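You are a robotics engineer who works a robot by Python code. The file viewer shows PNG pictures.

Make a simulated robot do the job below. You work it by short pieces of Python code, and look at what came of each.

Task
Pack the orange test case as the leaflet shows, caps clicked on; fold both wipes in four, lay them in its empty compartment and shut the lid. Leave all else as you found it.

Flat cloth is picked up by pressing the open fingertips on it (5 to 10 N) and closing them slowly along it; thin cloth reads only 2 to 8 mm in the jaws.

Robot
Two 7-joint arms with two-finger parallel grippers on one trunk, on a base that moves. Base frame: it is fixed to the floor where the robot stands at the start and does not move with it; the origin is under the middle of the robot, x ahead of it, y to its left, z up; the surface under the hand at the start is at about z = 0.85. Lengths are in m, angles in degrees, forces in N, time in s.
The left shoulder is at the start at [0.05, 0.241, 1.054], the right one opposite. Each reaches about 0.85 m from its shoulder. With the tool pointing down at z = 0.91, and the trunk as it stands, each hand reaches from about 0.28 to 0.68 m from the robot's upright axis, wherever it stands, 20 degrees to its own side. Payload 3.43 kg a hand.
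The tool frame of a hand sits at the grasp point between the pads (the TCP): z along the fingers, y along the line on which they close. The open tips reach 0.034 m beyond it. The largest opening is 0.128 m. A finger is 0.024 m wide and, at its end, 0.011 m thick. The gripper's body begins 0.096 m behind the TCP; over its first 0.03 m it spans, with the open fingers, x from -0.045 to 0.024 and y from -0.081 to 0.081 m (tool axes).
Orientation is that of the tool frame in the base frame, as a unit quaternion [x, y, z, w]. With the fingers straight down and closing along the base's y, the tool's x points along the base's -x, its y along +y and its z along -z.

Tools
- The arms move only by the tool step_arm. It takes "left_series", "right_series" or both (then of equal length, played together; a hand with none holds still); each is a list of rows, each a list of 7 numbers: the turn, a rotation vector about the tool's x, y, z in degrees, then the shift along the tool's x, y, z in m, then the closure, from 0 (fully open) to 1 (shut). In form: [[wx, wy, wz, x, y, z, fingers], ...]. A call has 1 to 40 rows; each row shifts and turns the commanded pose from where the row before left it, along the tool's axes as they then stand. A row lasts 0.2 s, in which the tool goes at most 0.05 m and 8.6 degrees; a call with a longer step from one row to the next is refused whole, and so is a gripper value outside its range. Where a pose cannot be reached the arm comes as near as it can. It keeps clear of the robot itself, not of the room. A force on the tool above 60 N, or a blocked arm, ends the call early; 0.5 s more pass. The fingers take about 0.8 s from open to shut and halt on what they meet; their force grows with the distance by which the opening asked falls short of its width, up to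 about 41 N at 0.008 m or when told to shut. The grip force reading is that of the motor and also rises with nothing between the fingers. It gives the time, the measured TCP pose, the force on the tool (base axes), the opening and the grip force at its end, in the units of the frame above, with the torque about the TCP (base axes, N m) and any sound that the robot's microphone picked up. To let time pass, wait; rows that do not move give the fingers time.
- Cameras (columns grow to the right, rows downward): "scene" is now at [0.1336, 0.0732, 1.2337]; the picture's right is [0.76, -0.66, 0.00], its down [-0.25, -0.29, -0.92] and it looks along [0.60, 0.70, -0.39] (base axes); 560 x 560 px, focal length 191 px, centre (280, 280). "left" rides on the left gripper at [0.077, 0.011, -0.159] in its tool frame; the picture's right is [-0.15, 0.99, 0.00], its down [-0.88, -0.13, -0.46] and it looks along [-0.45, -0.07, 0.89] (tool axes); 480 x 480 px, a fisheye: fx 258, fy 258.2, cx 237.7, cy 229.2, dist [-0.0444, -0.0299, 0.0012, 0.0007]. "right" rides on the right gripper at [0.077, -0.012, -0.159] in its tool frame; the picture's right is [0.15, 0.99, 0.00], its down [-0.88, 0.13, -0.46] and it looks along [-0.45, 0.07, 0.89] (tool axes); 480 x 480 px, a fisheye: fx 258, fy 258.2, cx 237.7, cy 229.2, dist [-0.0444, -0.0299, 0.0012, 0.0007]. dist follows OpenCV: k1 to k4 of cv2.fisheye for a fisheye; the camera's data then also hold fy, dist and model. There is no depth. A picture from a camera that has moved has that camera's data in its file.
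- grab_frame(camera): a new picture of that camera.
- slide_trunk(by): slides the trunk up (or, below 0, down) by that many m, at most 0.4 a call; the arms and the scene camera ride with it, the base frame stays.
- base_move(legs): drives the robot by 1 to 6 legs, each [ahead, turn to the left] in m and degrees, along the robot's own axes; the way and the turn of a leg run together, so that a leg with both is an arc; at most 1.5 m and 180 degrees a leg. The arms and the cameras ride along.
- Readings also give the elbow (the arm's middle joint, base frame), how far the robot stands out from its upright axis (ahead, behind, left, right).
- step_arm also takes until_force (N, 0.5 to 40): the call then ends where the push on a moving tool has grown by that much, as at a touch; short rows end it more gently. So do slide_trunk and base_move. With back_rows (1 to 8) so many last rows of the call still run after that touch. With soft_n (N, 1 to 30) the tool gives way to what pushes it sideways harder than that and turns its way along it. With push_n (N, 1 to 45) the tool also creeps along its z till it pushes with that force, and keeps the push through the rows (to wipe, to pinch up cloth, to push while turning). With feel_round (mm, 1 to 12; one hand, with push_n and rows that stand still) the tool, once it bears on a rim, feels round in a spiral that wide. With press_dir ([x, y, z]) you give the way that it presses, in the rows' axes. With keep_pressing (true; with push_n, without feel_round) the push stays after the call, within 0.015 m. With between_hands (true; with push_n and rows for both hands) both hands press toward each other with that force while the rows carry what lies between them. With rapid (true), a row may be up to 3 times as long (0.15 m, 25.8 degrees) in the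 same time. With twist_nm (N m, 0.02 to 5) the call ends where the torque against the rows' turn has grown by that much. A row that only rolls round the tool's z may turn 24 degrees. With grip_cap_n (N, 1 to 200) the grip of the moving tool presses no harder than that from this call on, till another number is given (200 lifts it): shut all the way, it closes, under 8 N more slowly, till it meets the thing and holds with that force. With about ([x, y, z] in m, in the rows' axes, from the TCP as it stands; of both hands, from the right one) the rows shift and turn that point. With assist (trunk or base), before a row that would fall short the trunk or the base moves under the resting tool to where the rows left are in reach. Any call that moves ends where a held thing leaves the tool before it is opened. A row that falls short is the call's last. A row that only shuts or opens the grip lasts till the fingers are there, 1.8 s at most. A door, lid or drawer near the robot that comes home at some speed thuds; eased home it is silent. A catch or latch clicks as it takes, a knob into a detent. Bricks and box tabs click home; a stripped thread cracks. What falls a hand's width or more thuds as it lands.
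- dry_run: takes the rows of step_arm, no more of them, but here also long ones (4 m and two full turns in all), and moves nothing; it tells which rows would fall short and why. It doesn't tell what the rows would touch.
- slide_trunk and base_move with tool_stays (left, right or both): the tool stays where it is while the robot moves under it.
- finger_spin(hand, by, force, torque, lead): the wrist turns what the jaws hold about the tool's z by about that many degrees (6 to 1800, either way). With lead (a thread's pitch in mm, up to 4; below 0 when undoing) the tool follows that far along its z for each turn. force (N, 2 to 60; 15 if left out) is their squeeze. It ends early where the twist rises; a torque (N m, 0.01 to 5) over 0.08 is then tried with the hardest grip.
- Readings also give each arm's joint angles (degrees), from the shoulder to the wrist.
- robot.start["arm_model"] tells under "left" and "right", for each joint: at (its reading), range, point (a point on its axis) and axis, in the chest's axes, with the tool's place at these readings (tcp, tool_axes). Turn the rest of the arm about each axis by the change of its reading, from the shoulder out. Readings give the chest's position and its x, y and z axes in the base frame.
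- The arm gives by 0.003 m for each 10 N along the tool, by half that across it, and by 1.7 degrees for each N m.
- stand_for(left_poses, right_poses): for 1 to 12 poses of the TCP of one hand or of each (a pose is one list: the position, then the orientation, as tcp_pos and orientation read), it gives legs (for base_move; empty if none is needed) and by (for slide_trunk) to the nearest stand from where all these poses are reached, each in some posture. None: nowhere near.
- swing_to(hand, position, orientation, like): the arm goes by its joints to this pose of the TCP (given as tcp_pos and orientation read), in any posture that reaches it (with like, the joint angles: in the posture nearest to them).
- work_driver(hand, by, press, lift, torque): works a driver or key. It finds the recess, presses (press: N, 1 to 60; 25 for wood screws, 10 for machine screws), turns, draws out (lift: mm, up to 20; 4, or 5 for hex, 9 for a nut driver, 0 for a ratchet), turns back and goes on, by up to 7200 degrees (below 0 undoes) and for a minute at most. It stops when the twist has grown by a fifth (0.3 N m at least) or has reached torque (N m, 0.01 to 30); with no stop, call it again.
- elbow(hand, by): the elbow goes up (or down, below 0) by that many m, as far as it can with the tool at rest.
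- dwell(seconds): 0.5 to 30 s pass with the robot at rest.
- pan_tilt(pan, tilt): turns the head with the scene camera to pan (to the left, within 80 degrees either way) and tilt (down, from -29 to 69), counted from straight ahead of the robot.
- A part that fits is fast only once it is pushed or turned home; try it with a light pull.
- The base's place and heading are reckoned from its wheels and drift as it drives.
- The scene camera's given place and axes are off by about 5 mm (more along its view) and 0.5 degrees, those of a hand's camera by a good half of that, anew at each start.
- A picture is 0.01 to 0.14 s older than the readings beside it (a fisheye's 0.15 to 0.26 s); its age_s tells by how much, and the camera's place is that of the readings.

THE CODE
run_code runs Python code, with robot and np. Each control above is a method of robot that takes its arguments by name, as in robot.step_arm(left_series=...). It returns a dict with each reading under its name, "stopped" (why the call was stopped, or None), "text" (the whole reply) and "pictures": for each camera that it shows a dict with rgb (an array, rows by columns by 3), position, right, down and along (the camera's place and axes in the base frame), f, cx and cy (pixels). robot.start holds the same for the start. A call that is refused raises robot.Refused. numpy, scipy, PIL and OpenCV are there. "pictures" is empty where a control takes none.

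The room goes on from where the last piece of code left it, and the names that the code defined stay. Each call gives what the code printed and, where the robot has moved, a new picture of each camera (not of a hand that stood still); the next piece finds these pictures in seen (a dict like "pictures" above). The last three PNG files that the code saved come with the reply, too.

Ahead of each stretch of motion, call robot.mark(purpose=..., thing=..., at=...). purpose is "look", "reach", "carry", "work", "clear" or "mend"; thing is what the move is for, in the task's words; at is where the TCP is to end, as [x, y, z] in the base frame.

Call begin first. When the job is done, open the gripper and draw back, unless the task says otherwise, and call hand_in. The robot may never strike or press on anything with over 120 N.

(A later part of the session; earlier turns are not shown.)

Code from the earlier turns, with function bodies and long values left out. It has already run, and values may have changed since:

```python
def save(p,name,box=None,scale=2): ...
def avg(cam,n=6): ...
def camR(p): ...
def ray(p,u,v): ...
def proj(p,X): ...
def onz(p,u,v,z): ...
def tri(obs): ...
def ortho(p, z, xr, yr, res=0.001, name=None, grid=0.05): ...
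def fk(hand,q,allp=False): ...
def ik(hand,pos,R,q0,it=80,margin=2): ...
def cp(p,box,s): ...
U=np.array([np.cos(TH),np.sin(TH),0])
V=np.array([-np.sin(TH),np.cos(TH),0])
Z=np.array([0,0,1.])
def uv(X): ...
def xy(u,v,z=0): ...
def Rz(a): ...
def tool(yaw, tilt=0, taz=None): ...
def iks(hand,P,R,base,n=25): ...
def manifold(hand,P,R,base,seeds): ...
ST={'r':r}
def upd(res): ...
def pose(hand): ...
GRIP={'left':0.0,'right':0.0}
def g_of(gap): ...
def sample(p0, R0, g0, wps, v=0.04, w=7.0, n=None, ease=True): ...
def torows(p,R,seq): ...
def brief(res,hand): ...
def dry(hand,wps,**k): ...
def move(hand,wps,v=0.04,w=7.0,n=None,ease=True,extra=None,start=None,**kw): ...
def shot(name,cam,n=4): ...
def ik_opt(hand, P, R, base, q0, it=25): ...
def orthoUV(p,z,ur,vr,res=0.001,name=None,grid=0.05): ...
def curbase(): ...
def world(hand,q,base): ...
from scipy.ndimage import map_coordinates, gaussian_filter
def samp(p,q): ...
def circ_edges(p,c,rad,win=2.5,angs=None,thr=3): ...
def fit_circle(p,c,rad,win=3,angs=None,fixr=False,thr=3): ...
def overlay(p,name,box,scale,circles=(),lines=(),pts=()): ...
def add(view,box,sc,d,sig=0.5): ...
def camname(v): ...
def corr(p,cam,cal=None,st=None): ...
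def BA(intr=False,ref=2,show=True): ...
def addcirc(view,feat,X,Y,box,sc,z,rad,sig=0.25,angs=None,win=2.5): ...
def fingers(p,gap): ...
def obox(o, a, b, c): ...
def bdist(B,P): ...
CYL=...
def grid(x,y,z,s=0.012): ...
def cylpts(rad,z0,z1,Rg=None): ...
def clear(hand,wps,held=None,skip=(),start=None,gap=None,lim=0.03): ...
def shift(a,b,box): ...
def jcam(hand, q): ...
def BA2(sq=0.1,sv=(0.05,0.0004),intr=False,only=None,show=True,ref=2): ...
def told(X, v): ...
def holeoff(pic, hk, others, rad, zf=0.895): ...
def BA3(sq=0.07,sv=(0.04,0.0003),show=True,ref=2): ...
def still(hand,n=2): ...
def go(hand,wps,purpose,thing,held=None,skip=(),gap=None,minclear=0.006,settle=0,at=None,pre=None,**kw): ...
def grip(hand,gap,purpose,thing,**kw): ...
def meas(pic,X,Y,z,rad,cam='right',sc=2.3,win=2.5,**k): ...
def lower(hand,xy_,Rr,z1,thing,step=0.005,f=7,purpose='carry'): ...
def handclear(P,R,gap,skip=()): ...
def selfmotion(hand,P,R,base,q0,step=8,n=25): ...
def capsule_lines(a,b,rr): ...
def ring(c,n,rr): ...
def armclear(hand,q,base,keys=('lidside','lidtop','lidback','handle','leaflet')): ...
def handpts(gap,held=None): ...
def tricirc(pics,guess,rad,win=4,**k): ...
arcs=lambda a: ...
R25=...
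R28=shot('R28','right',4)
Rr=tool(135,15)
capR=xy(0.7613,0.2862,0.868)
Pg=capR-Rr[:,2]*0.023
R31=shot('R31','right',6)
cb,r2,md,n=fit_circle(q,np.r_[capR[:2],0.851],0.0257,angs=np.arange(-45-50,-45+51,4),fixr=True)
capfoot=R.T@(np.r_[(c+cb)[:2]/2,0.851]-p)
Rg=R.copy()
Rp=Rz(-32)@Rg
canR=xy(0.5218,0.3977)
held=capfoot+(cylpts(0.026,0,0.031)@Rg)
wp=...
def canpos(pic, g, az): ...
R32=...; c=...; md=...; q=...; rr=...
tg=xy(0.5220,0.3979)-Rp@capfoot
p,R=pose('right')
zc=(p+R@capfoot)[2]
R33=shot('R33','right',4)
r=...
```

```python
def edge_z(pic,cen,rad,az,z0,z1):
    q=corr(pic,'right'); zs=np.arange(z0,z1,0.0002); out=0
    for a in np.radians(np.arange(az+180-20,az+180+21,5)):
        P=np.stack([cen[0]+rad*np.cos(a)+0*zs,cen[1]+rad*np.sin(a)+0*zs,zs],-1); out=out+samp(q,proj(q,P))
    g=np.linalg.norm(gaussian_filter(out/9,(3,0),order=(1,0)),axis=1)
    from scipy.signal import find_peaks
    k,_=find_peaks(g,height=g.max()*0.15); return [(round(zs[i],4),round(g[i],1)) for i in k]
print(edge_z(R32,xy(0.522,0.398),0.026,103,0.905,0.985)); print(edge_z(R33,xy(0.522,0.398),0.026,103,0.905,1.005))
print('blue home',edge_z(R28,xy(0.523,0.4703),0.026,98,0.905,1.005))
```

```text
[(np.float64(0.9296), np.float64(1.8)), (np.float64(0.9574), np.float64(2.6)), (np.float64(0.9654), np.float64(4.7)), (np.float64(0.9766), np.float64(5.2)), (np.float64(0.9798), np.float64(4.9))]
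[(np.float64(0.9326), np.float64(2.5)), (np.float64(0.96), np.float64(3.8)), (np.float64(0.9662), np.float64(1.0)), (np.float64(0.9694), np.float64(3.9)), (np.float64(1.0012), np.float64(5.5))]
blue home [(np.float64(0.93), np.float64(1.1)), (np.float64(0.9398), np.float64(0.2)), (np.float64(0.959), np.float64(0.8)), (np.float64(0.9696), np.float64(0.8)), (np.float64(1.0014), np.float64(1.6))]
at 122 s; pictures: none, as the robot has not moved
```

```python
p,R=pose('right'); dn=R.T@-Z
robot.mark(purpose='work',thing='red cap',at=[p[0],p[1],p[2]-0.004])
r=upd(robot.step_arm(right_series=[[0,0,0,0,0,0,1.0]]*5,push_n=20,grip_cap_n=35,press_dir=dn.tolist())); brief(r,'right')
R34=shot('R34','right',4); print(edge_z(R34,xy(0.522,0.398),0.026,103,0.905,1.005))
robot.mark(purpose='clear',thing='red cap',at=[p[0],p[1],1.004])
r=upd(robot.step_arm(right_series=[[0,0,0,*(-dn*0.004),1.0]]*2+[[0,0,0,0,0,0,g_of(0.068)]])); GRIP['right']=g_of(0.068); brief(r,'right')
CYL['canR']=(0.522,0.398,.026,.997); del CYL['capR']
```

```text
right t 123.0 pos [0.462, 0.4614, 1.0077] uv [0.5217 0.3926 1.0077] F [1.6, -1.2, 19.8] T [-0.62, 0.15, -0.03] gap 0.0497 gf 32.5 
   q [-1.6, 98.2, -1.1, 122.4, 90.4, -68.9, 19.3] el [0.6139, 0.137, 1.267] chest [0.0642, 0.0724, 1.2237] stopped None
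   >> right joints allow a turn about the tool's z of: [150.0, -190.0]
[(np.float64(0.933), np.float64(2.1)), (np.float64(0.9606), np.float64(3.5)), (np.float64(0.9668), np.float64(1.0)), (np.float64(0.9702), np.float64(3.7)), (np.float64(1.0016), np.float64(5.7))]
right t 124.2 pos [0.4623, 0.4613, 1.0045] uv [0.522  0.3925 1.0045] F [0.4, 0.9, -1.9] T [-0.22, 0.11, -0.04] gap 0.0677 gf 0.1 
   q [-1.0, 97.9, -1.8, 122.6, 90.1, -69.0, 19.5] el [0.615, 0.136, 1.265] chest [0.0653, 0.0739, 1.2235] stopped None
   >> right joints allow a turn about the tool's z of: [150.0, -190.0]
at 124 s; pictures: scene, right
```

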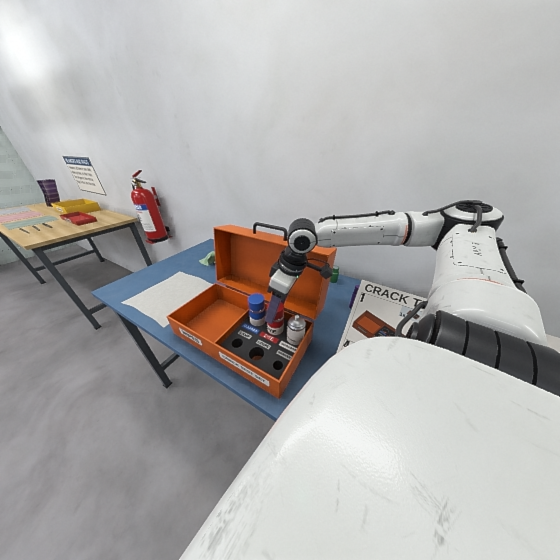

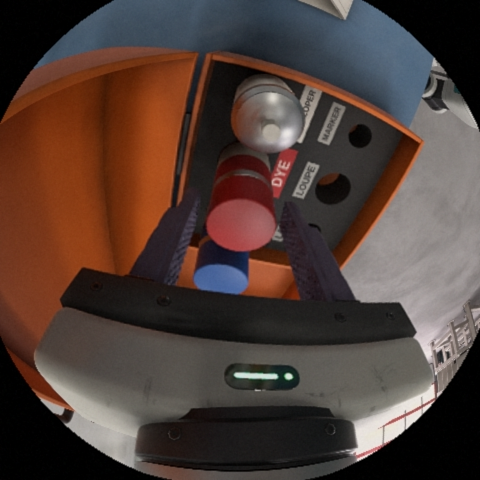

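```python
R35=shot('R35','right',6); print(edge_z(R35,xy(0.522,0.398),0.026,103,0.905,1.005))
q=corr(R35,'right')
for nm,g in (('R',(0.522,0.398)),('B',(0.523,0.4703))):
    for z in (0.996,1.0):
        c,rr,md,n=fit_circle(q,xy(*g,z),0.0256,win=4); print(nm,z,uv(c).round(4),round(rr,4),round(md,2))
S35=shot('S35','scene',8); save(S35,'a.png',(235,275,325,365),11); save(R35,'b.png',(160,100,330,300),5)
```

```text
[(np.float64(0.9324), np.float64(2.5)), (np.float64(0.9596), np.float64(3.3)), (np.float64(0.9664), np.float64(2.7)), (np.float64(0.9694), np.float64(5.5)), (np.float64(1.001), np.float64(5.8))]
R 0.996 [0.5209 0.4014 0.996 ] 0.0258 0.14
R 1.0 [0.5216 0.3979 1.    ] 0.0251 0.16
B 0.996 [0.5226 0.4734 0.996 ] 0.0261 0.25
B 1.0 [0.5233 0.4679 1.    ] 0.0254 0.27
at 124 s; pictures: a.png, b.png
```

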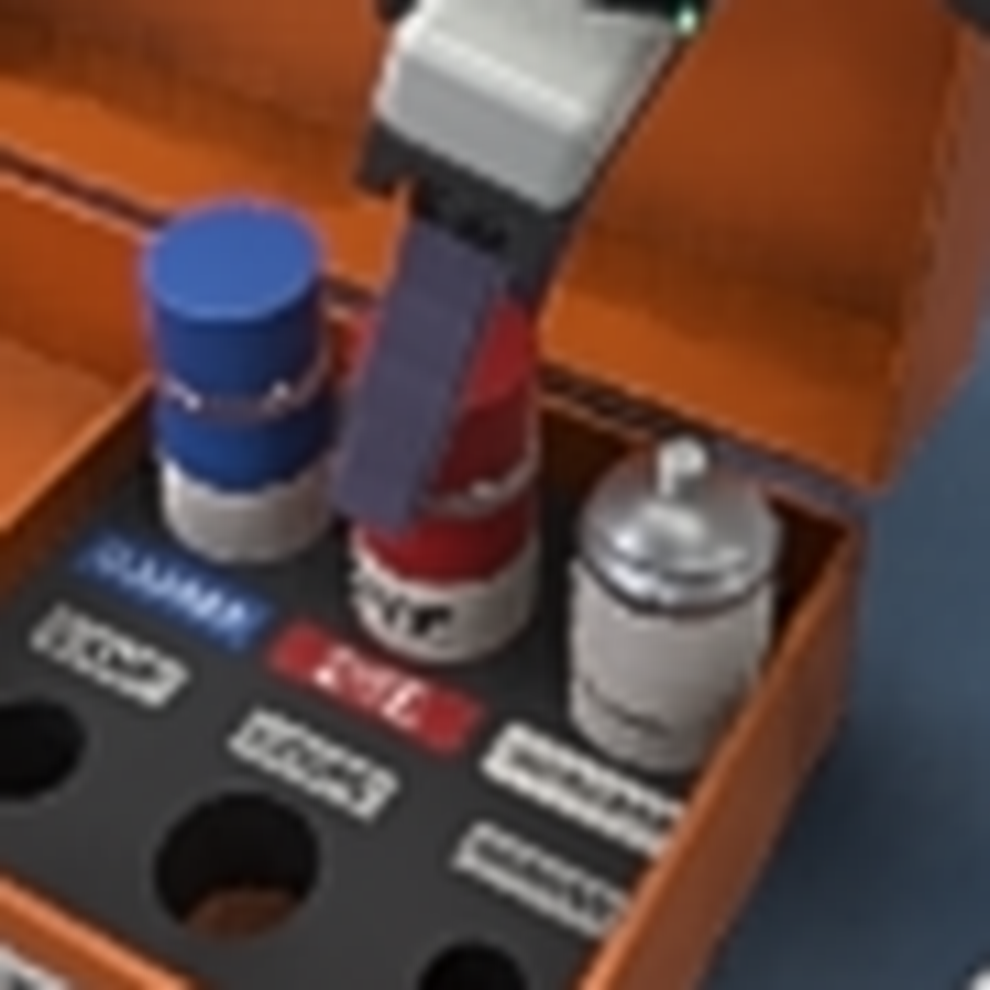

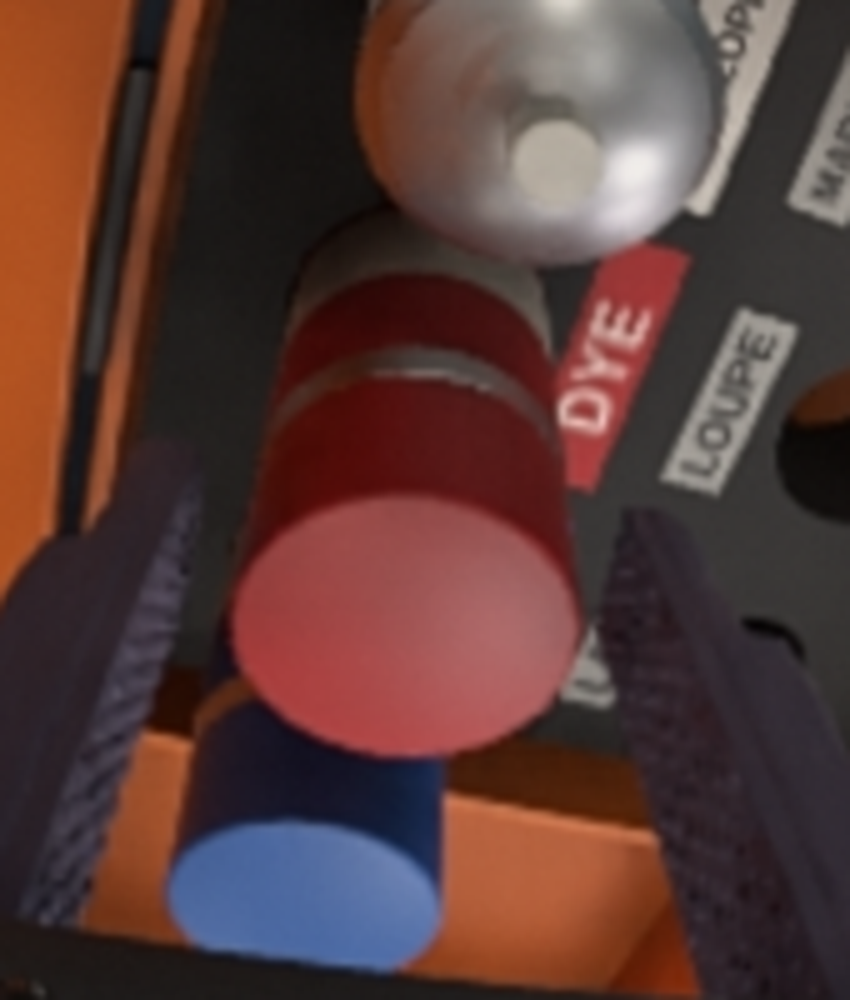

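```python
base=curbase(); capW=xy(0.851,0.4425,0.869)
for az,tl in ((80,40),(84,42),(78,44)):
    Rw=tool(az,tl); Pg=capW-Rw[:,2]*0.026
    for back in (0.12,0.06,0):
        o=selfmotion('right',Pg-Rw[:,2]*back,Rw,base,[60,90,-85,60,115,-40,-30],step=14,n=12)
        print(az,tl,back,[(int(q[0]),int(q[1]),int(q[2]),int(q[4]),int(q[5]),float(round(world('right',q,base)[2][3][2],3)),int(1000*armclear('right',q,base)[0])) for q in o if q[0]>10][::2])
Rw=tool(80,42); Pg=capW-Rw[:,2]*0.026; p,R=pose('right')
wp=[(p-R[:,2]*0.05,R),(xy(0.515,0.30,1.14),tool(100,12,80)),(xy(0.62,0.20,1.195),tool(95,16,50),g_of(0.075)),(xy(0.77,0.23,1.13),tool(88,28,60)),(Pg-Rw[:,2]*0.13+Z*0.02,Rw),(Pg-Rw[:,2]*0.06,Rw),(Pg,Rw)]
clear('right',wp); dry('right',wp)
```

```text
80 40 0.12 [(10, 113, -53, 163, -20, 1.33, 61), (17, 111, -56, 150, -21, 1.318, 59), (32, 108, -64, 133, -25, 1.295, 58), (52, 106, -76, 119, -30, 1.269, 57), (72, 105, -90, 109, -35, 1.242, 57), (94, 106, -104, 101, -41, 1.213, 33), (116, 108, -117, 92, -48, 1.178, -2), (138, 113, -127, 82, -57, 1.134, -43), (158, 121, -131, 71, -69, 1.081, -49), (169, 127, -131, 62, -78, 1.049, -44)]
80 40 0.06 [(18, 97, -51, 130, -24, 1.253, 38), (39, 96, -67, 122, -26, 1.241, 38), (60, 95, -85, 117, -28, 1.231, 37), (81, 96, -103, 113, -30, 1.221, 37), (102, 96, -120, 108, -33, 1.209, 33), (123, 99, -136, 101, -37, 1.191, 14), (141, 104, -146, 93, -43, 1.162, -16)]
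80 40 0 [(14, 81, -34, 110, -31, 1.175, 0), (31, 83, -55, 117, -29, 1.187, 14), (48, 84, -76, 122, -27, 1.196, 22), (66, 84, -96, 127, -26, 1.203, 29), (84, 84, -117, 132, -24, 1.21, 37), (101, 82, -137, 140, -23, 1.219, 44), (106, 81, -145, 144, -22, 1.224, 43)]
84 42 0.12 [(20, 109, -61, 163, -24, 1.309, 79), (35, 107, -68, 147, -26, 1.289, 77), (53, 106, -79, 132, -30, 1.266, 75), (73, 105, -92, 121, -34, 1.24, 61), (95, 106, -106, 110, -40, 1.212, 32), (116, 109, -118, 100, -47, 1.176, -4), (137, 114, -126, 88, -56, 1.131, -43), (157, 121, -129, 75, -68, 1.079, -49), (169, 127, -129, 66, -77, 1.047, -44)]
84 42 0.06 [(19, 97, -53, 145, -25, 1.25, 58), (39, 96, -70, 137, -26, 1.239, 57), (60, 95, -87, 131, -28, 1.23, 54), (81, 95, -105, 126, -30, 1.22, 44), (102, 97, -122, 120, -32, 1.209, 32), (123, 99, -137, 112, -36, 1.19, 13), (140, 104, -146, 101, -41, 1.162, -16)]
84 42 0 [(14, 81, -34, 121, -32, 1.172, -2), (30, 83, -55, 129, -29, 1.185, 12), (47, 84, -76, 135, -28, 1.194, 20), (65, 84, -96, 141, -26, 1.201, 28), (82, 83, -117, 147, -25, 1.208, 35), (98, 82, -137, 156, -24, 1.217, 45), (104, 81, -145, 161, -24, 1.222, 50)]
78 44 0.12 [(21, 111, -63, 163, -13, 1.319, 61), (29, 110, -67, 149, -15, 1.308, 59), (42, 109, -75, 131, -18, 1.288, 59), (60, 108, -86, 116, -23, 1.263, 59), (81, 108, -99, 105, -29, 1.232, 53), (102, 110, -111, 95, -37, 1.196, 15), (124, 114, -121, 86, -46, 1.15, -29), (145, 121, -127, 75, -58, 1.094, -45), (163, 130, -128, 63, -72, 1.038, -49)]
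78 44 0.06 [(12, 100, -51, 148, -14, 1.268, 39), (29, 98, -64, 134, -16, 1.255, 37), (48, 98, -79, 124, -18, 1.242, 37), (69, 97, -96, 116, -21, 1.23, 37), (89, 98, -113, 110, -24, 1.216, 36), (111, 100, -128, 102, -28, 1.196, 18), (132, 105, -140, 92, -35, 1.163, -16), (151, 114, -145, 80, -46, 1.111, -49), (167, 125, -142, 66, -60, 1.053, -44)]
78 44 0 [(10, 84, -36, 118, -22, 1.186, 12), (28, 85, -57, 123, -20, 1.195, 21), (46, 86, -77, 128, -19, 1.2, 27), (65, 86, -98, 131, -18, 1.205, 32), (83, 86, -118, 136, -17, 1.21, 37), (101, 85, -138, 143, -16, 1.217, 44), (106, 84, -145, 147, -16, 1.22, 47)]
clear: {'canR': (0.008, 'finger', [0.523, 0.389, 1.023]), 'lidtop': (0.011, 'body', [0.805, 0.301, 1.054]), 'lidside': (0.011, 'body', [0.805, 0.301, 1.054]), 'lidback': (0.011, 'body', [0.805, 0.301, 1.054]), 'mirror': (0.012, 'cam', [0.837, 0.399, 0.918]), 'capW': (0.01, 'finger', [0.842, 0.414, 0.901])}
22 rows: every row is in reach
at 124 s; pictures: scene
```

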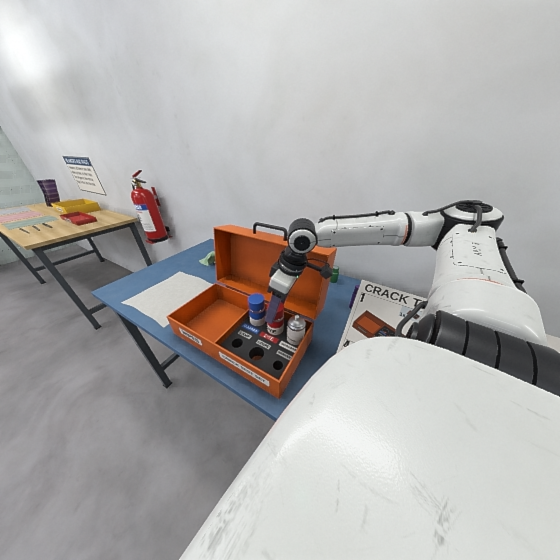

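```python
Rw=tool(82,42); Pg=capW-Rw[:,2]*0.026
wp=[(p-R[:,2]*0.05,R),(xy(0.515,0.30,1.14),tool(100,12,80)),(xy(0.62,0.20,1.195),tool(95,14,50),g_of(0.075)),(xy(0.79,0.21,1.14),tool(90,24,60)),(xy(0.835,0.31,1.04),tool(86,38)),(Pg-Rw[:,2]*0.05+Z*0.025+U*0.003,Rw)]
r=go('right',wp,'reach','white cap',settle=4,minclear=0.007,v=0.035)
if r:
    print(armclear('right',r['right_joint angles'],curbase()))
    R36=shot('R36','right'); q=corr(R36,'right'); c,rr,md,n=fit_circle(q,np.r_[capW[:2],0.8815],0.0256,win=4); print(uv(c),rr,md); save(R36,'a.png',None,2)
    save(shot('S36','scene'),'b.png',(300,190,560,380),4)
```

```text
clear: {'canR': (0.008, 'finger', [0.523, 0.389, 1.023]), 'lidtop': (0.024, 'body', [0.523, 0.382, 1.046])}
right t 129.8 pos [0.7769, 0.5061, 0.9497] uv [0.8398 0.3931 0.9497] F [-1.3, 1.2, 1.5] T [-0.45, -0.2, -0.23] gap 0.0745 gf 0.2 
   q [72.3, 96.2, -94.3, 73.5, 121.3, -30.8, -32.9] el [0.617, 0.102, 1.226] chest [0.0654, 0.074, 1.2236] stopped None
   >> right joints allow a turn about the tool's z of: [210.0, -140.0]
   err mm [-0.1 -0.6 -0.8] deg [ 0.18 -0.09  0.07]
(0.048, 'wristcyl', 'lidback')
[0.85084749 0.44360085 0.8815    ] 0.025818080998948778 0.223038856061052
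at 130 s; pictures: scene, right, a.png, b.png
```

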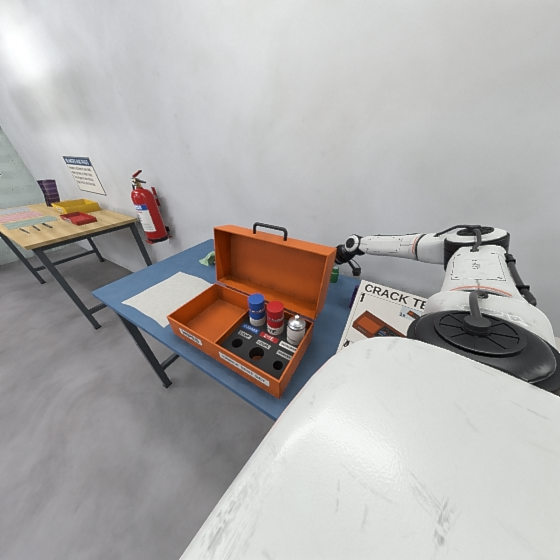

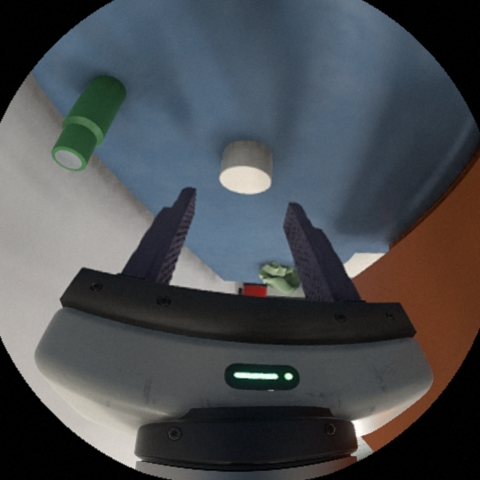

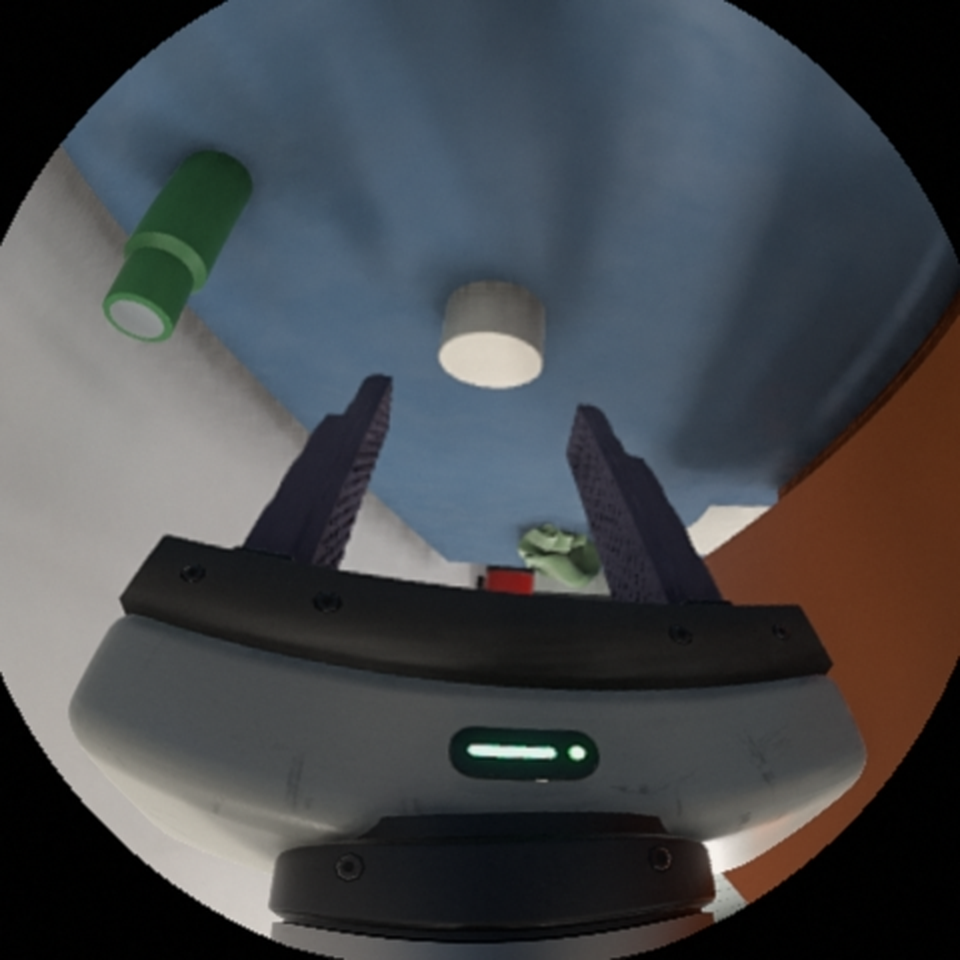

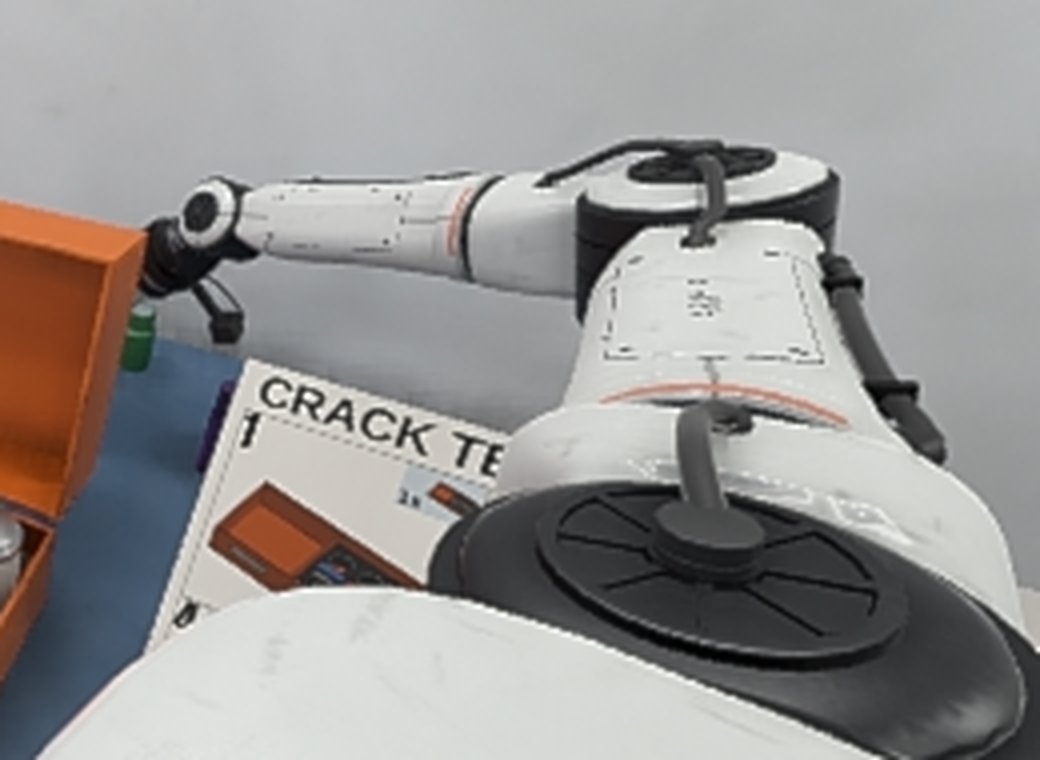

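```python
capW=xy(0.8509,0.4428,0.869); Pg=capW-Rw[:,2]*0.026
p,R=pose('right')
r=go('right',[((p+Pg)/2+Z*0.006+V*0.004,Rw),(Pg,Rw,g_of(0.07))],'reach','white cap',v=0.012,skip=('capW',),until_force=10)
print(armclear('right',ST['r']['right_joint angles'],curbase()))
if r and not r['stopped']:
    grip('right',None,'reach','white cap',grip_cap_n=22); R37=shot('R37','right',6); q=corr(R37,'right'); p,R=pose('right')
    c,rr,md,n=fit_circle(q,np.r_[capW[:2],0.8815],0.0256,win=3,angs=arcs(-98),fixr=True); print(uv(c).round(4),rr,md)
    cb,r2,md,n=fit_circle(q,np.r_[capW[:2],0.8505],0.0257,angs=np.arange(-98-50,-98+51,4),fixr=True); print('foot',uv(cb).round(4),md)
    overlay(q,'a.png',(180,140,300,260),8,circles=[(c,rr),(np.r_[c[:2],0.8505],rr)])
```

```text
clear: {'mirror': (0.014, 'cam', [0.846, 0.426, 0.888])}
right t 133.0 pos [0.7786, 0.5396, 0.8878] uv [0.8461 0.426  0.8878] F [0.3, 0.3, 1.4] T [-0.35, -0.02, -0.11] gap 0.0716 gf 0.1 
   q [65.8, 85.0, -97.4, 61.3, 137.3, -25.1, -45.2] el [0.6149, 0.157, 1.202] chest [0.0655, 0.0741, 1.2236] stopped None
   >> right joints allow a turn about the tool's z of: [220.0, -130.0]
   err mm [ 0.  -0.1 -0.5] deg [-0.09  0.35 -0.13]
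(0.029, 'elbow', 'leaflet')
right t 134.7 pos [0.7788, 0.5395, 0.8879] uv [0.8463 0.4259 0.8879] F [0.1, 0.1, 1.4] T [-0.32, -0.04, -0.15] gap 0.0482 gf 17.2 
   q [65.8, 84.9, -97.4, 61.3, 137.3, -25.1, -45.2] el [0.615, 0.158, 1.202] chest [0.0654, 0.074, 1.2236] stopped None
   >> right joints allow a turn about the tool's z of: [220.0, -130.0]
[0.8511 0.4444 0.8815] 0.0256 0.5086256162826601
foot [0.8514 0.443  0.8505] 0.39530910352701154
at 135 s; pictures: scene, right, a.png
```

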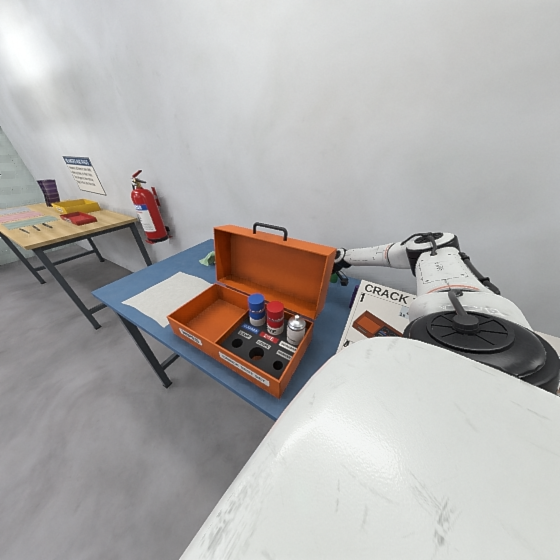

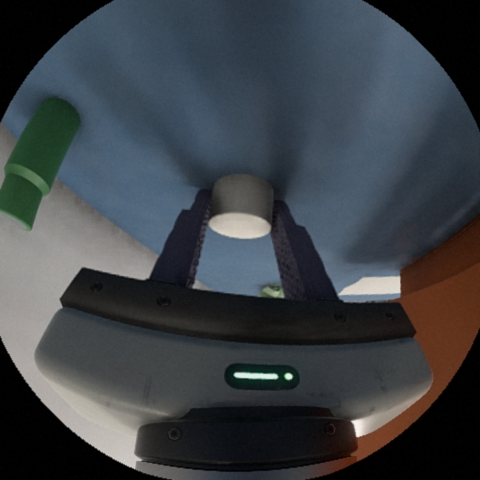

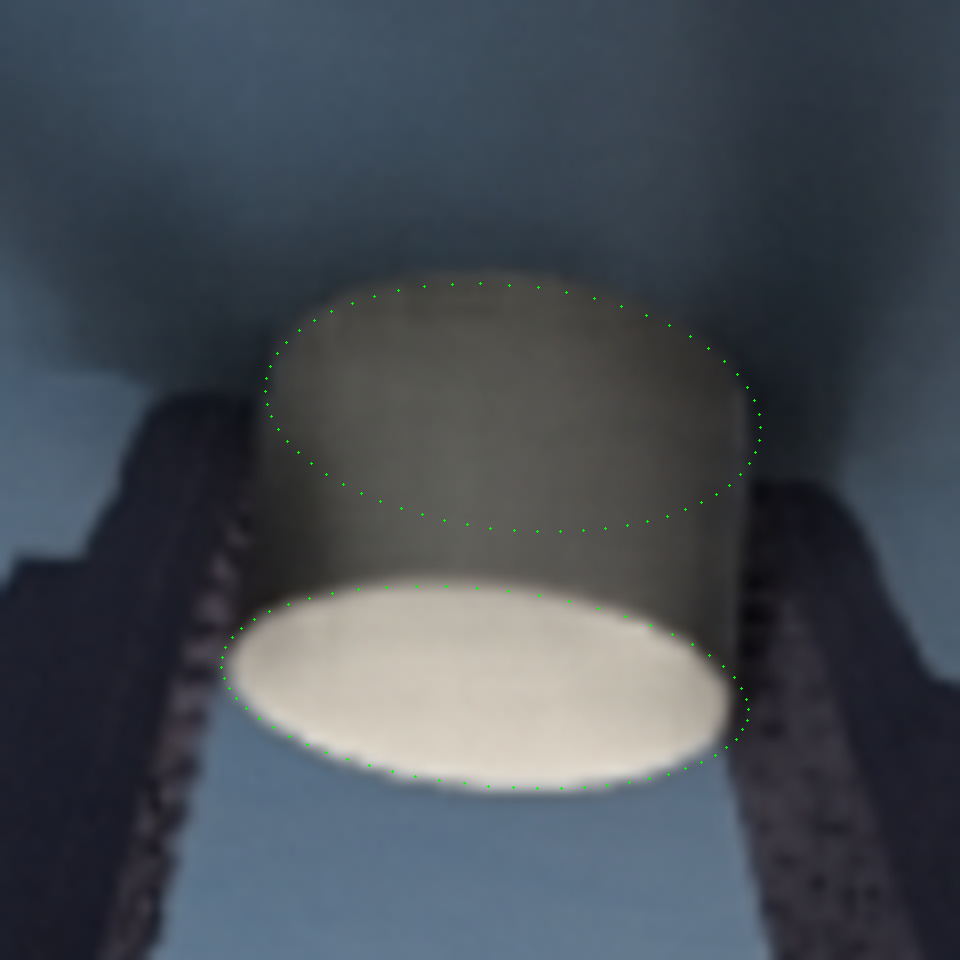

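```python
Rg=R.copy(); capfoot=R.T@(xy(0.8513,0.443,0.8505)-p); print(capfoot); held=capfoot+(cylpts(0.026,0,0.032)@Rg)
canW=xy(0.5208,0.3260); qn=ST['r']['right_joint angles']
for az in (-10,8,25,45,65,85,105,120):
    Rp=Rz(az-82)@Rg; tg=canW+Z*0.968-Rp@capfoot
    o=selfmotion('right',tg,Rp,base,[-10,110,0,125,90,-50,60],step=14,n=6)
    GR=GRIP['right']; b=clear('right',[(tg,Rp)],start=(tg+Z*0.03,Rp),gap=0.062,skip=('canW','capW'),lim=0.05)
    print(az,uv(tg-Rp[:,2]*0.236).round(3),[q.round(0).astype(int).tolist() for q in o[::5]])
```

```text
[ 0.0117172  -0.0001992   0.03975054]
clear: {'canR': (0.001, 'finger', [0.504, 0.332, 1.005]), 'wallR': (0.04, 'finger', [0.504, 0.332, 1.005])}
-10 [0.354 0.38  1.181] [[-66, 127, 53, 127, 83, -109, 169], [-45, 146, 25, 127, 95, -83, 169]]
clear: {'canR': (0.004, 'finger', [0.503, 0.326, 1.005]), 'wallR': (0.04, 'finger', [0.503, 0.326, 1.005])}
8 [0.345 0.326 1.181] [[-66, 122, 53, 138, 71, -109, 158], [-40, 146, 21, 138, 82, -79, 166]]
clear: {'lidside': (0.044, 'finger', [0.504, 0.321, 1.005]), 'canR': (0.002, 'finger', [0.504, 0.321, 1.005]), 'wallR': (0.04, 'finger', [0.504, 0.321, 1.005])}
25 [0.353 0.274 1.181] []
clear: {'lidside': (0.034, 'finger', [0.506, 0.315, 1.005]), 'canR': (0.008, 'finger', [0.506, 0.315, 1.005]), 'wallR': (0.04, 'finger', [0.506, 0.315, 1.005])}
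45 [0.381 0.22  1.181] []
clear: {'lidside': (0.033, 'finger', [0.511, 0.311, 1.005]), 'canR': (0.021, 'finger', [0.511, 0.311, 1.01]), 'lidlow': (0.043, 'finger', [0.511, 0.311, 1.005]), 'wallR': (0.04, 'finger', [0.511, 0.311, 1.005]), 'wallB': (0.045, 'finger', [0.511, 0.311, 1.005]), 'leaflet': (0.046, 'body', [0.511, 0.311, 1.005])}
65 [0.425 0.179 1.181] []
clear: {'lidside': (0.03, 'finger', [0.517, 0.309, 1.005]), 'canR': (0.033, 'finger', [0.517, 0.309, 1.005]), 'leaflet': (0.018, 'body', [0.517, 0.309, 1.005]), 'lidlow': (0.039, 'finger', [0.517, 0.309, 1.005]), 'wallR': (0.044, 'finger', [0.517, 0.309, 1.005]), 'wallB': (0.043, 'finger', [0.517, 0.309, 1.005])}
85 [0.482 0.155 1.181] []
clear: {'lidside': (0.016, 'body', [0.523, 0.308, 1.005]), 'leaflet': (-0.002, 'cam', [0.523, 0.308, 1.005]), 'canR': (0.035, 'finger', [0.523, 0.308, 1.01]), 'lidtop': (0.027, 'body', [0.523, 0.308, 1.03]), 'lidlow': (0.037, 'finger', [0.523, 0.308, 1.005]), 'wallR': (0.046, 'finger', [0.523, 0.308, 1.005]), 'wallB': (0.042, 'finger', [0.523, 0.308, 1.005])}
105 [0.542 0.152 1.181] [[-5, 146, -60, 142, 92, 30, 9], [24, 135, -68, 142, 69, 4, 24], [28, 134, -70, 142, 19, 2, 73]]
clear: {'lidside': (-0.001, 'body', [0.527, 0.309, 1.005]), 'lidtop': (0.009, 'body', [0.527, 0.309, 1.03]), 'canR': (0.027, 'finger', [0.527, 0.309, 1.005]), 'leaflet': (-0.002, 'cam', [0.527, 0.309, 1.03]), 'lidlow': (0.038, 'finger', [0.527, 0.309, 1.005]), 'wallR': (0.042, 'finger', [0.527, 0.309, 1.005]), 'wallB': (0.042, 'finger', [0.527, 0.309, 1.005])}
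120 [0.587 0.163 1.181] [[33, 130, -71, 132, 164, -19, -83], [61, 126, -84, 132, 124, -30, -48], [110, 130, -109, 132, 99, -59, -32]]
at 135 s; pictures: none, as the robot has not moved
```

```python
p,R=pose('right')
for az in (8,14,0,-8):
    Rp=Rz(az-82)@Rg; tg=canW+Z*1.0005-Rp@capfoot
    wp=[(p-R[:,2]*0.05+Z*0.03,R),(xy(0.835,0.31,1.04),tool(84,36)),(xy(0.79,0.21,1.14),tool(70,22,50)),(xy(0.62,0.20,1.195),tool(45,14,30)),(xy(0.50,0.30,1.14),tool(22,22,5)),(xy(0.495,0.326,1.075),tool(az,40)),(tg,Rp)]
    print(az); clear('right',wp,held=held,skip=('capW',),gap=0.049); dry('right',wp+[(tg-Z*0.045,Rp)])
```

```text
8
clear: {'mirror': (0.016, 'cam', [0.845, 0.424, 0.894]), 'leaflet': (0.03, 'held', [0.582, 0.216, 1.19]), 'canR': (0.013, 'finger', [0.503, 0.326, 1.038]), 'canW': (0.009, 'held', [0.503, 0.326, 1.038])}
24 rows: every row is in reach
14
clear: {'mirror': (0.016, 'cam', [0.845, 0.424, 0.894]), 'canW': (0.008, 'held', [0.503, 0.324, 1.038]), 'canR': (0.014, 'finger', [0.503, 0.324, 1.038])}
24 rows: every row is in reach
0
clear: {'mirror': (0.016, 'cam', [0.845, 0.424, 0.894]), 'canR': (0.013, 'finger', [0.503, 0.329, 1.038]), 'canW': (0.008, 'held', [0.503, 0.329, 1.038])}
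25 rows: every row is in reach
-8
clear: {'mirror': (0.016, 'cam', [0.845, 0.424, 0.894]), 'canR': (0.013, 'finger', [0.504, 0.331, 1.038]), 'canW': (0.008, 'held', [0.504, 0.331, 1.038])}
26 rows: every row is in reach
at 135 s; pictures: scene
```

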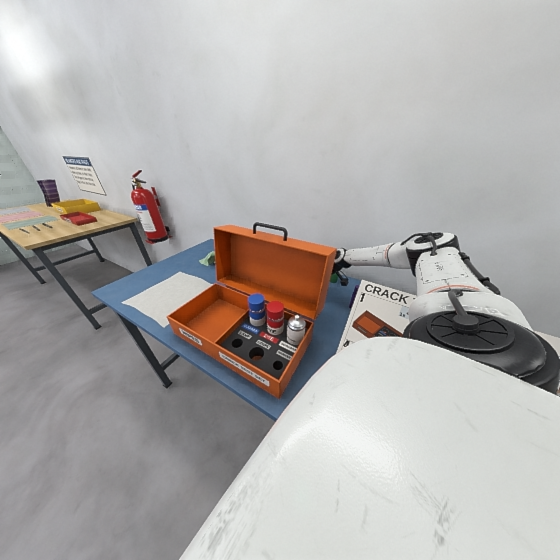

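```python
az=8; Rp=Rz(az-82)@Rg; tg=canW+Z*1.0005-Rp@capfoot
wp=[(p-R[:,2]*0.04+Z*0.035,R),(xy(0.835,0.31,1.04),tool(84,36)),(xy(0.79,0.21,1.14),tool(70,22,50)),(xy(0.62,0.20,1.195),tool(45,14,30)),(xy(0.50,0.30,1.14),tool(22,22,5))]
r=go('right',wp,'carry','white cap',held=held,skip=('capW',),gap=0.049,at=tg-Z*0.034,v=0.035)
print(armclear('right',r['right_joint angles'],curbase()))
p2,R2_=pose('right'); qq=np.array(r['right_joint angles']); wp2=[(xy(0.495,0.326,1.075),tool(az,40)),(tg,Rp)]
Rb=Rz(base[2]); o_=np.array([base[0],base[1],base[3]])
for P_,S_,g in sample(p2,R2_,1,wp2+[(tg-Z*0.04,Rp)])[1]:
    qq,e=ik('right',Rb.T@(P_-o_),Rb.T@S_,qq); print(qq.round(0),round(e,4),armclear('right',qq,base))
```

```text
clear: {'mirror': (0.017, 'cam', [0.845, 0.424, 0.894]), 'leaflet': (0.03, 'held', [0.577, 0.217, 1.189])}
right t 139.5 pos [0.4526, 0.3672, 1.14] uv [0.4993 0.3006 1.14  ] F [0.2, 0.6, -0.8] T [-0.32, -0.14, 0.12] gap 0.0475 gf 19.4 
   q [3.6, 133.1, 11.6, 132.9, 114.1, -84.6, 110.0] el [0.531, 0.123, 1.439] chest [0.0655, 0.0738, 1.2237] stopped None
   >> right joints allow a turn about the tool's z of: [70.0, -290.0]
   err mm [-0.8  0.5  0. ] deg [ 0.03 -0.13 -0.04]
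(0.231, 'upper', 'leaflet')
[  1. 136.  13. 134. 113. -83. 115.] 0.0 (0.237, 'upper', 'leaflet')
[ -5. 141.  15. 136. 109. -79. 124.] 0.0 (0.245, 'upper', 'leaflet')
[-12. 145.  17. 137. 104. -77. 136.] 0.0001 (0.249, 'upper', 'leaflet')
[-22. 145.  21. 139.  97. -80. 149.] 0.0001 (0.246, 'upper', 'leaflet')
[-30. 145.  22. 139.  89. -81. 158.] 0.0 (0.229, 'fore', 'lidside')
[-39. 145.  22. 139.  83. -81. 164.] 0.0 (0.209, 'fore', 'lidtop')
[-43. 145.  22. 138.  80. -80. 166.] 0.0 (0.199, 'fore', 'lidside')
at 140 s; pictures: scene, right
```

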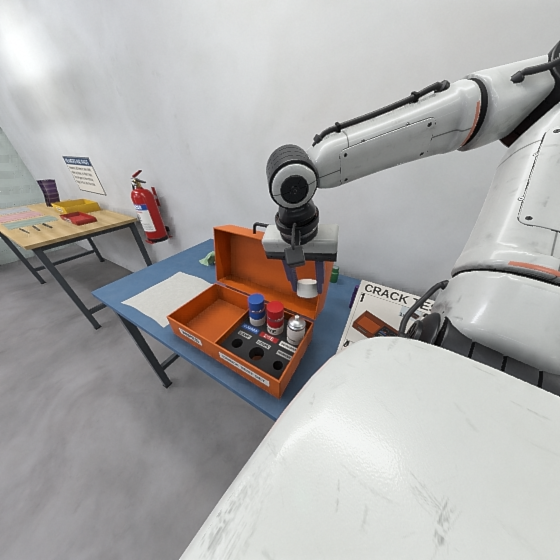

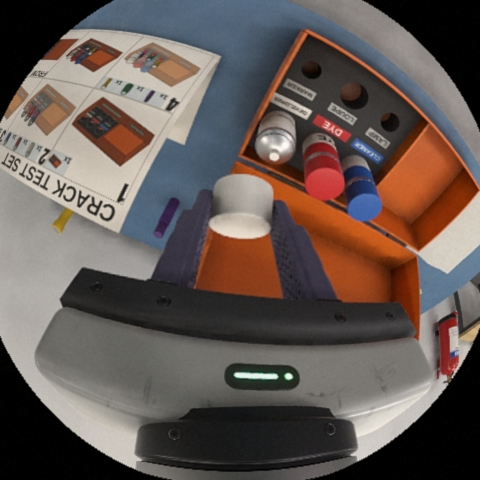

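```python
r=go('right',wp2,'carry','white cap',held=held,skip=('capW',),gap=0.049,at=tg-Z*0.034,v=0.03,settle=4)
R38=shot('R38','right',6); q=corr(R38,'right'); p,R=pose('right')
c,rr,md,n=fit_circle(q,xy(0.5208,0.3258,0.9915),0.0057,win=2); print('W',uv(c).round(4),round(rr,4),round(md,2)); print(uv(p+R@capfoot))
overlay(q,'a.png',(160,90,330,260),6,circles=[(np.r_[canW[:2],0.96],.026),(np.r_[canW[:2],0.899],.0272),(np.r_[canW[:2],0.9915],.0057),(p+R@capfoot,.0257),(p+R@capfoot+Z*.0315,.0257)])
S38=shot('S38','scene'); overlay(corr(S38,'scene'),'b.png',(235,260,335,360),10,circles=[(np.r_[canW[:2],0.96],.026),(p+R@capfoot,.0257)])
```

```text
clear: {'canR': (0.013, 'finger', [0.503, 0.326, 1.038]), 'canW': (0.008, 'held', [0.503, 0.326, 1.038])}
right t 141.6 pos [0.4523, 0.3931, 1.038] uv [0.5026 0.3263 1.038 ] F [0.6, 1.3, 0.3] T [-0.47, 0.21, 0.13] gap 0.0475 gf 20.2 
   q [-37.7, 136.8, 28.5, 139.1, 84.4, -90.2, 159.1] el [0.515, 0.273, 1.396] chest [0.0653, 0.074, 1.2228] stopped None
   >> right joints allow a turn about the tool's z of: [10.0, -330.0]
   err mm [-0.4  0.2  0.1] deg [ 0.08  0.12 -0.1 ]
W [0.5201 0.3245 0.9915] 0.0066 0.1
[0.52039025 0.32628024 1.00056741]
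at 142 s; pictures: scene, right, a.png, b.png
```

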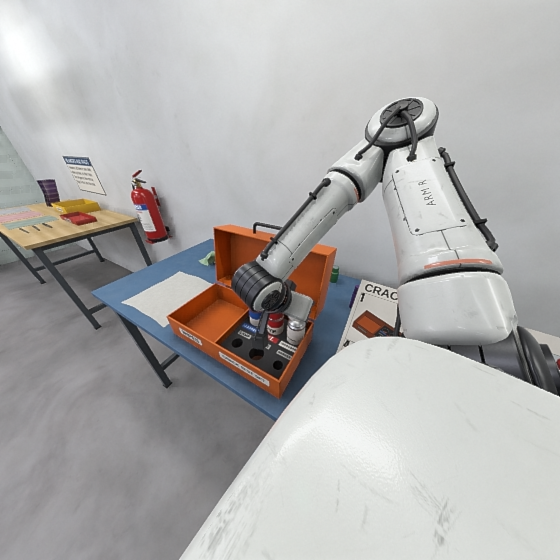

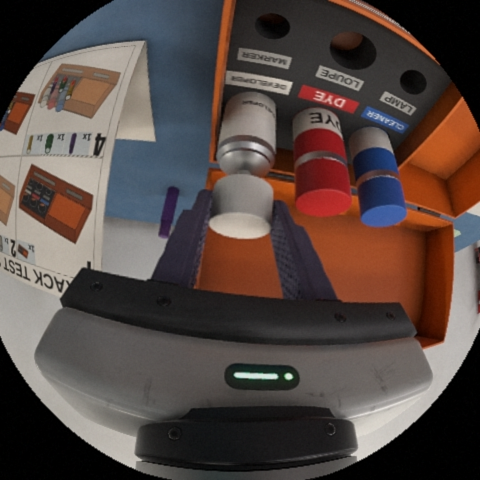

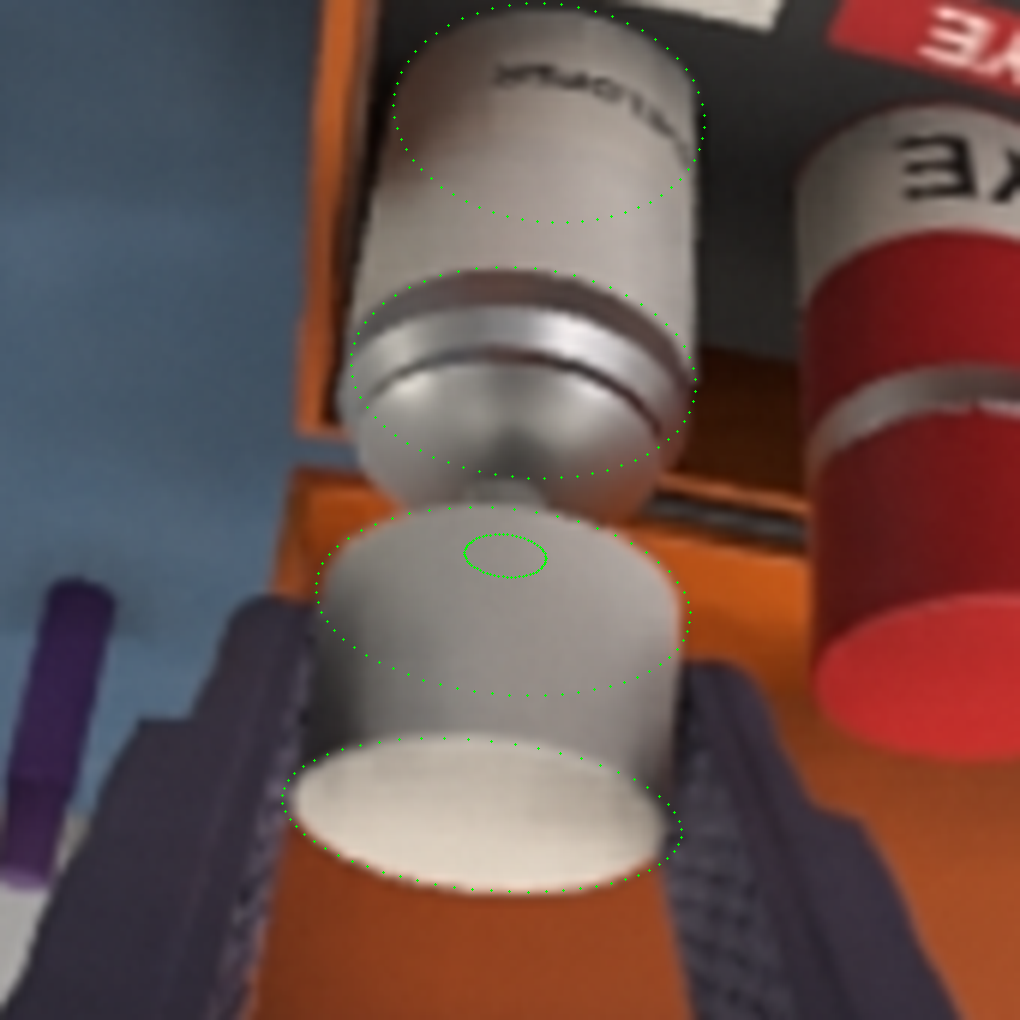

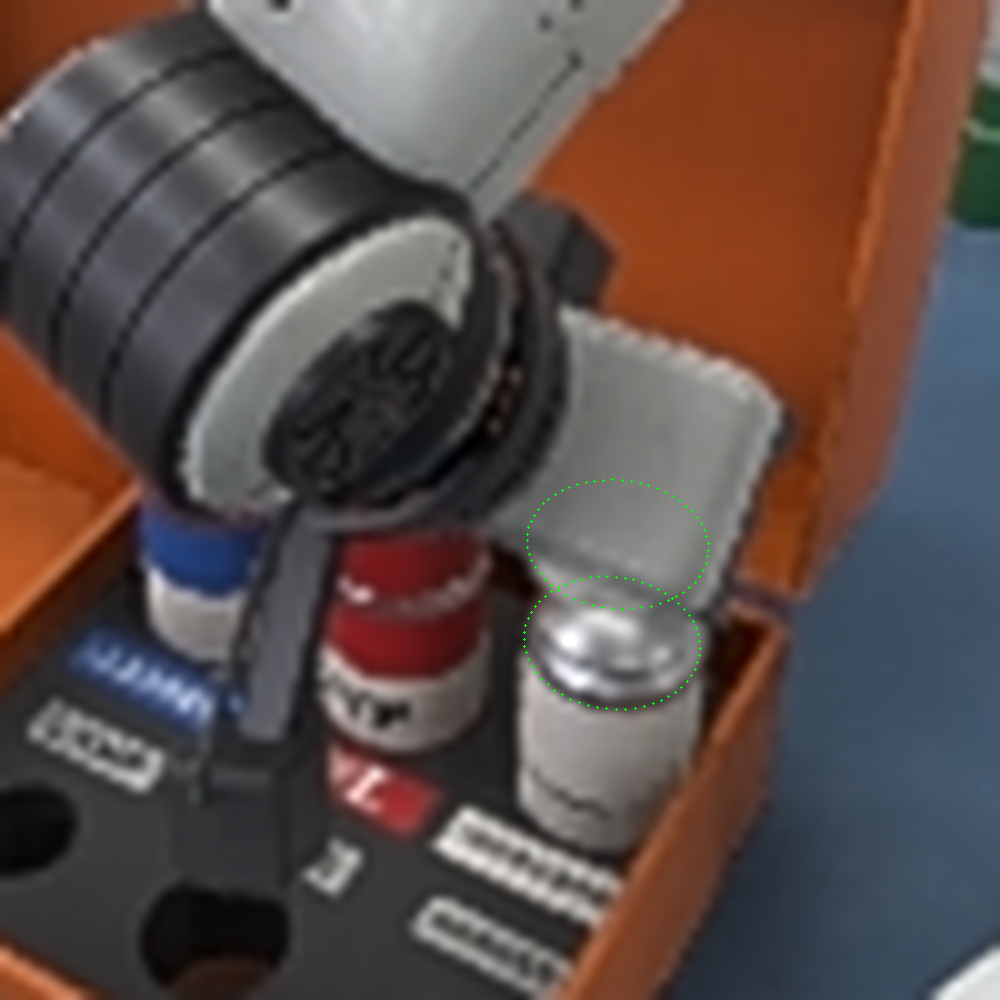

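```python
tg=xy(0.5208,0.3260)-Rp@capfoot
r=lower('right',tg,Rp,0.993,'white cap',step=0.004,f=7)
p,R=pose('right'); zc=(p+R@capfoot)[2]; print('cap bottom',zc)
R39=shot('R39','right',4); save(R39,'a.png',(160,90,350,260),6)
```

```text
right t 144.3 pos [0.4535, 0.3927, 1.0051] uv [0.5037 0.3258 1.0051] F [-0.9, 1.3, -1.8] T [-0.5, -0.02, -0.11] gap 0.0508 gf 22.0 
   q [-46.4, 135.8, 29.5, 138.7, 77.7, -90.8, 163.5] el [0.519, 0.295, 1.369] chest [0.0654, 0.074, 1.2235] stopped stopped in row 11 (right hand): the force on the tool changed by as much as was asked; the commanded pose now lies on the row's line, as far along as the tool got
   >> right joints allow a turn about the tool's z of: [10.0, -330.0]
   >> heard: snap
   >> stopped in row 11 (right hand): the force on the tool changed by as much as was asked; the commanded pose now lies on the row's line, as far along as the tool got
cap bottom 0.967745891537292
at 144 s; pictures: scene, right, a.png
```

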